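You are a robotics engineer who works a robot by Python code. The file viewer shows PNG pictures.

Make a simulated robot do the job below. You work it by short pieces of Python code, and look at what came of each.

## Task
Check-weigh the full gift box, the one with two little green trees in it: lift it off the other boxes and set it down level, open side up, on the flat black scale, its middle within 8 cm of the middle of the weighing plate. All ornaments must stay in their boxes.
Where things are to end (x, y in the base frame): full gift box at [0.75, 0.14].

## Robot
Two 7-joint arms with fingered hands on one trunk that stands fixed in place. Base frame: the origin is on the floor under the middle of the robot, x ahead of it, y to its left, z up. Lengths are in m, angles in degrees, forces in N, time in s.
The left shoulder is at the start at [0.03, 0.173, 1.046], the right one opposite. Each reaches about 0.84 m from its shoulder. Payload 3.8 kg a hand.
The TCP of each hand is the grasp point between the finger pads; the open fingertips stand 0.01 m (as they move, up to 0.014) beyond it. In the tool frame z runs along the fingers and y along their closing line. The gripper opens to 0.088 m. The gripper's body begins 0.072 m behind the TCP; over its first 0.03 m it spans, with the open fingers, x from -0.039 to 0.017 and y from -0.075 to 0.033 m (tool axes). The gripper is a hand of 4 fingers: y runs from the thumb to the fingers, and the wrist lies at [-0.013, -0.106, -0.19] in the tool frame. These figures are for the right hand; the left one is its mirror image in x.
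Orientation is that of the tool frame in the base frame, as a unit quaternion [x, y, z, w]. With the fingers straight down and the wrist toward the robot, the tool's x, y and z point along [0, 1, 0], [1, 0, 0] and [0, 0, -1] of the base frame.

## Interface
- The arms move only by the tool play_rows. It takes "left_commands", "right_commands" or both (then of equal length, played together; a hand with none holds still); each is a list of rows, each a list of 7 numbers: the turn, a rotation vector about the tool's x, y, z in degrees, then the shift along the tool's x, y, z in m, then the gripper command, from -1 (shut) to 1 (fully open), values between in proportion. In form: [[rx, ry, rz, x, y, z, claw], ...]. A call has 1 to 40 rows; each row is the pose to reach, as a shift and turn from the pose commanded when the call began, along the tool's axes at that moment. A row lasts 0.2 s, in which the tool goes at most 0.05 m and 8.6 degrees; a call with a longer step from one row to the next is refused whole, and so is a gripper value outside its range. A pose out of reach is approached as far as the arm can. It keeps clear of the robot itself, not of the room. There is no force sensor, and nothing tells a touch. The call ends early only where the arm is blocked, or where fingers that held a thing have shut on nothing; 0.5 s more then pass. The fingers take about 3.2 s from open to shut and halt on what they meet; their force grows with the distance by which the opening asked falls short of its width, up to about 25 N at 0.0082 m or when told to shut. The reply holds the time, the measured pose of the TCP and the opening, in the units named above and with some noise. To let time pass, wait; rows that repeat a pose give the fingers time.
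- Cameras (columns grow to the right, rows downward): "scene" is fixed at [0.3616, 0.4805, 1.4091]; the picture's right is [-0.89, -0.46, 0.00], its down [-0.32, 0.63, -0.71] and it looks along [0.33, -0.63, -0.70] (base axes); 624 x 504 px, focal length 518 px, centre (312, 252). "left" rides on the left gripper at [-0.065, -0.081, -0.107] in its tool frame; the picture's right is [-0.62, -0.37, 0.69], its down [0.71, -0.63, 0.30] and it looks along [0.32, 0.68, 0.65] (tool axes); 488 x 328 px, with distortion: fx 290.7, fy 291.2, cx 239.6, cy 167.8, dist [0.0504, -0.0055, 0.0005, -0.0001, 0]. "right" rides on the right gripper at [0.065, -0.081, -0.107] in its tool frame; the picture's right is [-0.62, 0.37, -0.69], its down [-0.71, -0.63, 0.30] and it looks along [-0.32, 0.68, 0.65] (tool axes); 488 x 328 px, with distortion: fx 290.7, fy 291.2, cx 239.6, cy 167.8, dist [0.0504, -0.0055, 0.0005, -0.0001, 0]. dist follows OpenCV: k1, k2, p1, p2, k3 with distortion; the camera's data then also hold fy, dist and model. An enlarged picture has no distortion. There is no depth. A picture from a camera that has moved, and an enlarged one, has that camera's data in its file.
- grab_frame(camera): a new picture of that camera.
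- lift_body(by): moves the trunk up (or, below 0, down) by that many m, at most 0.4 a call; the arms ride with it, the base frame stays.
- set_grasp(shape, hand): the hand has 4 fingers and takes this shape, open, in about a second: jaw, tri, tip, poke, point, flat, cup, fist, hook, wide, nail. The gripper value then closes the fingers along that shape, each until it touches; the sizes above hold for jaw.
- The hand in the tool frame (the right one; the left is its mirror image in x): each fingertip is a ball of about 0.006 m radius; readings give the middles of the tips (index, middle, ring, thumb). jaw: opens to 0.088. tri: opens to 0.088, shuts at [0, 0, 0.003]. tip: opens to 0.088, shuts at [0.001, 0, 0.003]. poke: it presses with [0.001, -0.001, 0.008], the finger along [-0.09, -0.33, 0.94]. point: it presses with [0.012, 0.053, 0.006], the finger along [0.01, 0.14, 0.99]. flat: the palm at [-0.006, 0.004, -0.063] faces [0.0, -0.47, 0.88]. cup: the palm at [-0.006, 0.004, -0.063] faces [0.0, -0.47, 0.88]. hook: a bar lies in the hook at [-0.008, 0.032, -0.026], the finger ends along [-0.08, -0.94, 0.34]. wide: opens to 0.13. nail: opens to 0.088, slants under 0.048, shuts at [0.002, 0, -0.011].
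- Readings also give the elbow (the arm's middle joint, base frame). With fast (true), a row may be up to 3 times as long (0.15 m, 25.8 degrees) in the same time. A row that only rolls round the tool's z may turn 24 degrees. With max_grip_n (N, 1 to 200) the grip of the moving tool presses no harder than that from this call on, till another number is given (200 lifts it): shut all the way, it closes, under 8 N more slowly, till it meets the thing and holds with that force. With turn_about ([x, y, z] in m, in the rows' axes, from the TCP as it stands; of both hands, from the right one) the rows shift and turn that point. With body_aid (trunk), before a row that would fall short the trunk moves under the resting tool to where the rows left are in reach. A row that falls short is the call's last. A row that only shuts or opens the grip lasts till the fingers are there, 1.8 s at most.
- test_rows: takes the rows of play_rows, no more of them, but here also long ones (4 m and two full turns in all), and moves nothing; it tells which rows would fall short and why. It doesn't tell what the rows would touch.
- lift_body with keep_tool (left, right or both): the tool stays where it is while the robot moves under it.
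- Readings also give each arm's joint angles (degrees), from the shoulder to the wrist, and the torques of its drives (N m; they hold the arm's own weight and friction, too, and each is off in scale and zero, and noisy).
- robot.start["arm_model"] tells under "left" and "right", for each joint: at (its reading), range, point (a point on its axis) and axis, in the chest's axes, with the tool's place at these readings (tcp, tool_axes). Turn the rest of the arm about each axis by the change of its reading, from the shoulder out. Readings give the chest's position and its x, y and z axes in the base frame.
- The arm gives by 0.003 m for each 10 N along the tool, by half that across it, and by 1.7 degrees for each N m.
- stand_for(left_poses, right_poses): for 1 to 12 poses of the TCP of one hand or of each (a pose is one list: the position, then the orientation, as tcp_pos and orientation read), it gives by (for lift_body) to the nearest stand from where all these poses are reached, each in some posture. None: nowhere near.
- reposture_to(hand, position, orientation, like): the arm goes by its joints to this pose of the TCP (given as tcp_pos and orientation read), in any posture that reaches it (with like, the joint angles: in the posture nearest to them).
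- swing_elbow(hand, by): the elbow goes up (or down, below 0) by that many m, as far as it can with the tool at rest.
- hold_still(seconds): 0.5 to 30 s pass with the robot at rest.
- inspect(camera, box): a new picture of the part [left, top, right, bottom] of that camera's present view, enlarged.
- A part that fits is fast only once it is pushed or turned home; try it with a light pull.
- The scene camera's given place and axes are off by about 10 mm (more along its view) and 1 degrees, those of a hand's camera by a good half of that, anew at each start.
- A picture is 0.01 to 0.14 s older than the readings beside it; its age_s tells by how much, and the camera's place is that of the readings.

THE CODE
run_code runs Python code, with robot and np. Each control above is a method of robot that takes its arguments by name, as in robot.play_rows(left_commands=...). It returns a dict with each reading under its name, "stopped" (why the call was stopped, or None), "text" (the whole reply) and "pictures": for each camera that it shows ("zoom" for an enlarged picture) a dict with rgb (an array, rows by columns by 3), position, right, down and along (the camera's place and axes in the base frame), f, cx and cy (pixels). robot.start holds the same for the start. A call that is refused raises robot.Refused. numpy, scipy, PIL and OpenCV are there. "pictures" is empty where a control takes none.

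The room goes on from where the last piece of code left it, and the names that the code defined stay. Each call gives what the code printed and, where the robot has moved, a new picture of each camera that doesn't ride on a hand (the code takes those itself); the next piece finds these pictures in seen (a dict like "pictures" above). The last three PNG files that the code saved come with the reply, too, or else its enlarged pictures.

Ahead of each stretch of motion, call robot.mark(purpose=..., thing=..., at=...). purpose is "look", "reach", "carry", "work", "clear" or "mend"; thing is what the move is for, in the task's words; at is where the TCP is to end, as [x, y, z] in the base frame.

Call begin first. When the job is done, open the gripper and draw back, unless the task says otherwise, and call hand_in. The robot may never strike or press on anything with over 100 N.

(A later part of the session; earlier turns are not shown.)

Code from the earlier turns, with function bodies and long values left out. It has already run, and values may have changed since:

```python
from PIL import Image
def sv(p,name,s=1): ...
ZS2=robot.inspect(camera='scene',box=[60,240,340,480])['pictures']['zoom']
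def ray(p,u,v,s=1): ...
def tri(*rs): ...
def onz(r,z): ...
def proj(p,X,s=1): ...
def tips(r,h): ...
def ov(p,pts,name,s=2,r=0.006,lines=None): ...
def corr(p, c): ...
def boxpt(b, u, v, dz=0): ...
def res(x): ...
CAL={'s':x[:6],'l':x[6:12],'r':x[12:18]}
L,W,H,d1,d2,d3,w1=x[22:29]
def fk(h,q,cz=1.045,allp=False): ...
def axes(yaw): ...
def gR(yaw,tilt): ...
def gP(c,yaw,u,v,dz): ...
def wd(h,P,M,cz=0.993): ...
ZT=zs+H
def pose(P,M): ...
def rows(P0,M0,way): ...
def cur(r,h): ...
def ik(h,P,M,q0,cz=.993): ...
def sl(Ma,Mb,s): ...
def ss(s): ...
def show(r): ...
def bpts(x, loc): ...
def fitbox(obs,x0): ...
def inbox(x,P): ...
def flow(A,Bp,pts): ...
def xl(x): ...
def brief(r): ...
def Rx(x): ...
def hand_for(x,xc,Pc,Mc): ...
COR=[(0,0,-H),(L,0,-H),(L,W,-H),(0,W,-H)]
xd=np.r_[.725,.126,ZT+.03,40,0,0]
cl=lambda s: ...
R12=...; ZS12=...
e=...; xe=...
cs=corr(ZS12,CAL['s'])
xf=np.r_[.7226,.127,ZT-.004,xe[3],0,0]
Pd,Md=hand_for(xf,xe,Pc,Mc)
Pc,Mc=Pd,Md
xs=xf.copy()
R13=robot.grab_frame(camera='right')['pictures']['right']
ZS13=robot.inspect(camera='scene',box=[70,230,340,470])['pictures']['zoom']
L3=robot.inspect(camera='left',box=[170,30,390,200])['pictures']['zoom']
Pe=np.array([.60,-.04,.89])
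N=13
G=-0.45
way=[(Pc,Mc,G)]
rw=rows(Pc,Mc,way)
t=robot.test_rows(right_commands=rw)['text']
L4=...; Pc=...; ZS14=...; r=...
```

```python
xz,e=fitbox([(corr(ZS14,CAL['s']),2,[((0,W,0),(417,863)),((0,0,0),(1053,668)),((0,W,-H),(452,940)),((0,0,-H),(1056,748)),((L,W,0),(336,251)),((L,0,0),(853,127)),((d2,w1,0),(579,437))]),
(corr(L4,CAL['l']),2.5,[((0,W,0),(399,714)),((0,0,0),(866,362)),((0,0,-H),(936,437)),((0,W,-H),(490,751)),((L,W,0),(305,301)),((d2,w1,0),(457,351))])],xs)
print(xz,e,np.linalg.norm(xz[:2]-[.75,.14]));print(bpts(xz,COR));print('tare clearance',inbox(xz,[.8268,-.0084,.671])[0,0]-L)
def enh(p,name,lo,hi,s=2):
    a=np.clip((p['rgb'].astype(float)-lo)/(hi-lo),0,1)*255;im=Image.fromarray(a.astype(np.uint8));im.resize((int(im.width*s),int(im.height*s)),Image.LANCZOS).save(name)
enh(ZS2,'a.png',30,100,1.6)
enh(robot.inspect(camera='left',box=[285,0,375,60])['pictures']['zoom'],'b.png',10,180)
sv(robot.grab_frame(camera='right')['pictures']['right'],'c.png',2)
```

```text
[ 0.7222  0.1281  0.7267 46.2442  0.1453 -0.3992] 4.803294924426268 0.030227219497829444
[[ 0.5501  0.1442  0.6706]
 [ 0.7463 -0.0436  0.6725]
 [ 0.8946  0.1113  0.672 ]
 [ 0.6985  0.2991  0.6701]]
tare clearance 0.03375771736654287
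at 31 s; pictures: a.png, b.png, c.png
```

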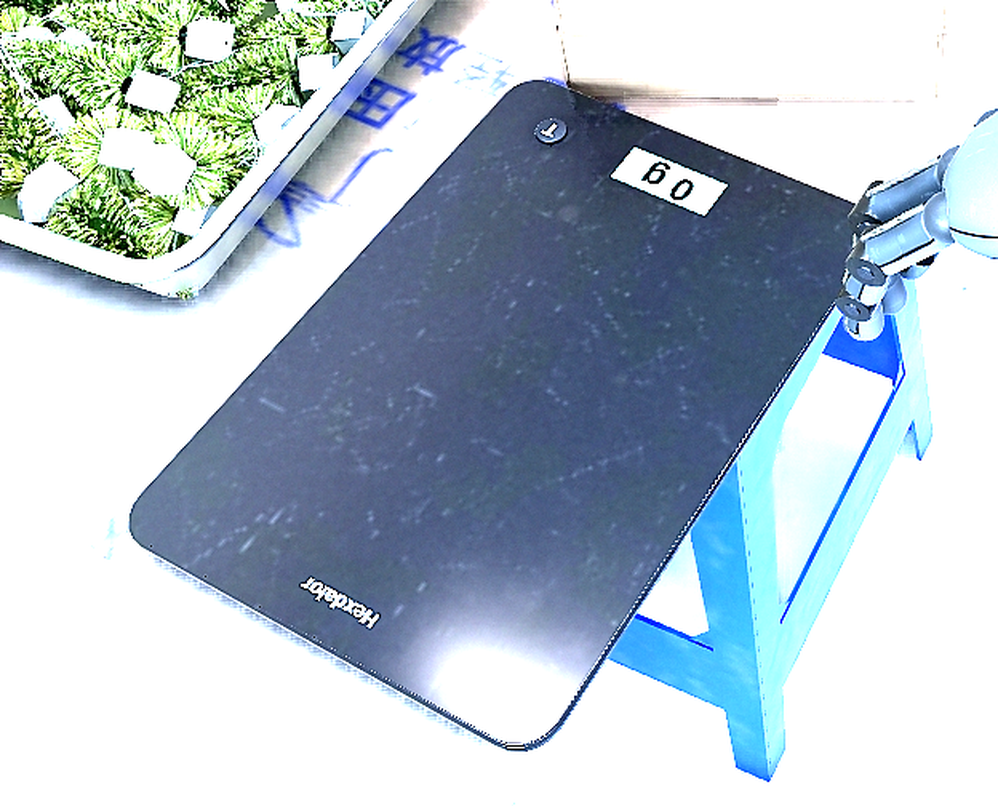

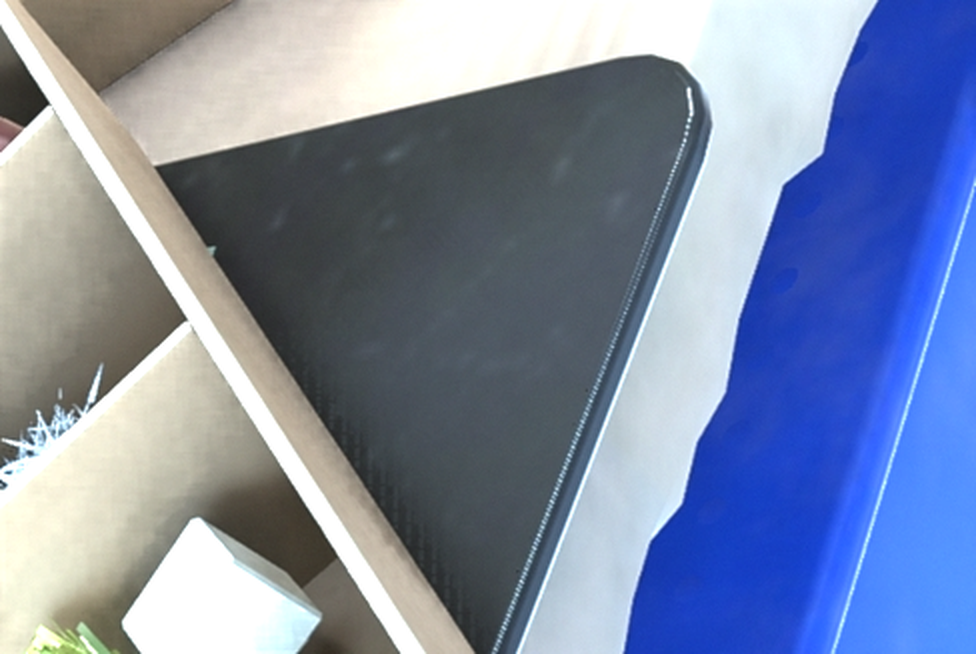

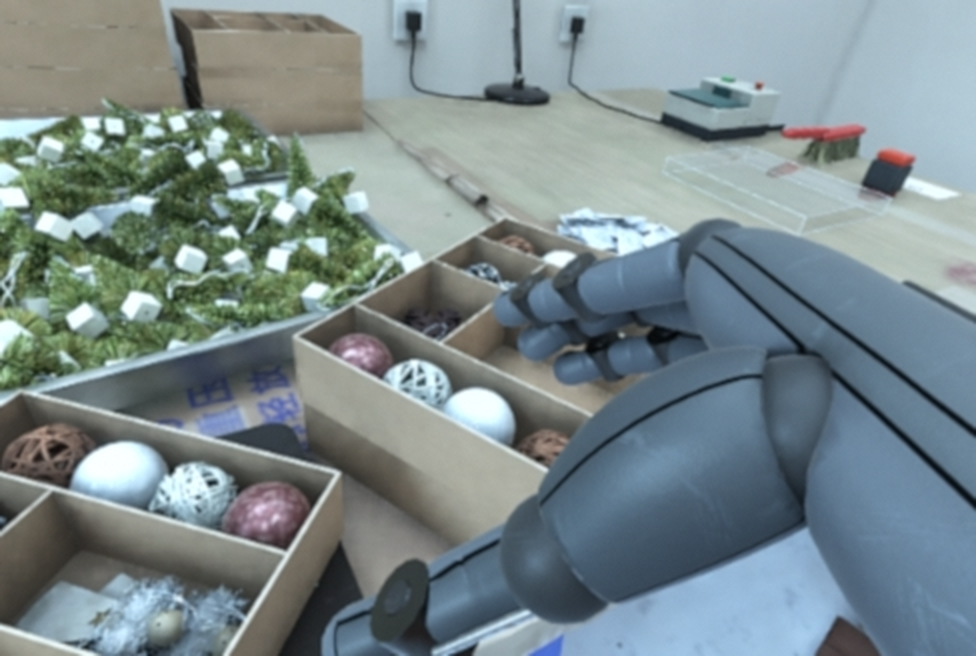

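Request:
hand_in()

```text
Handed in.
```

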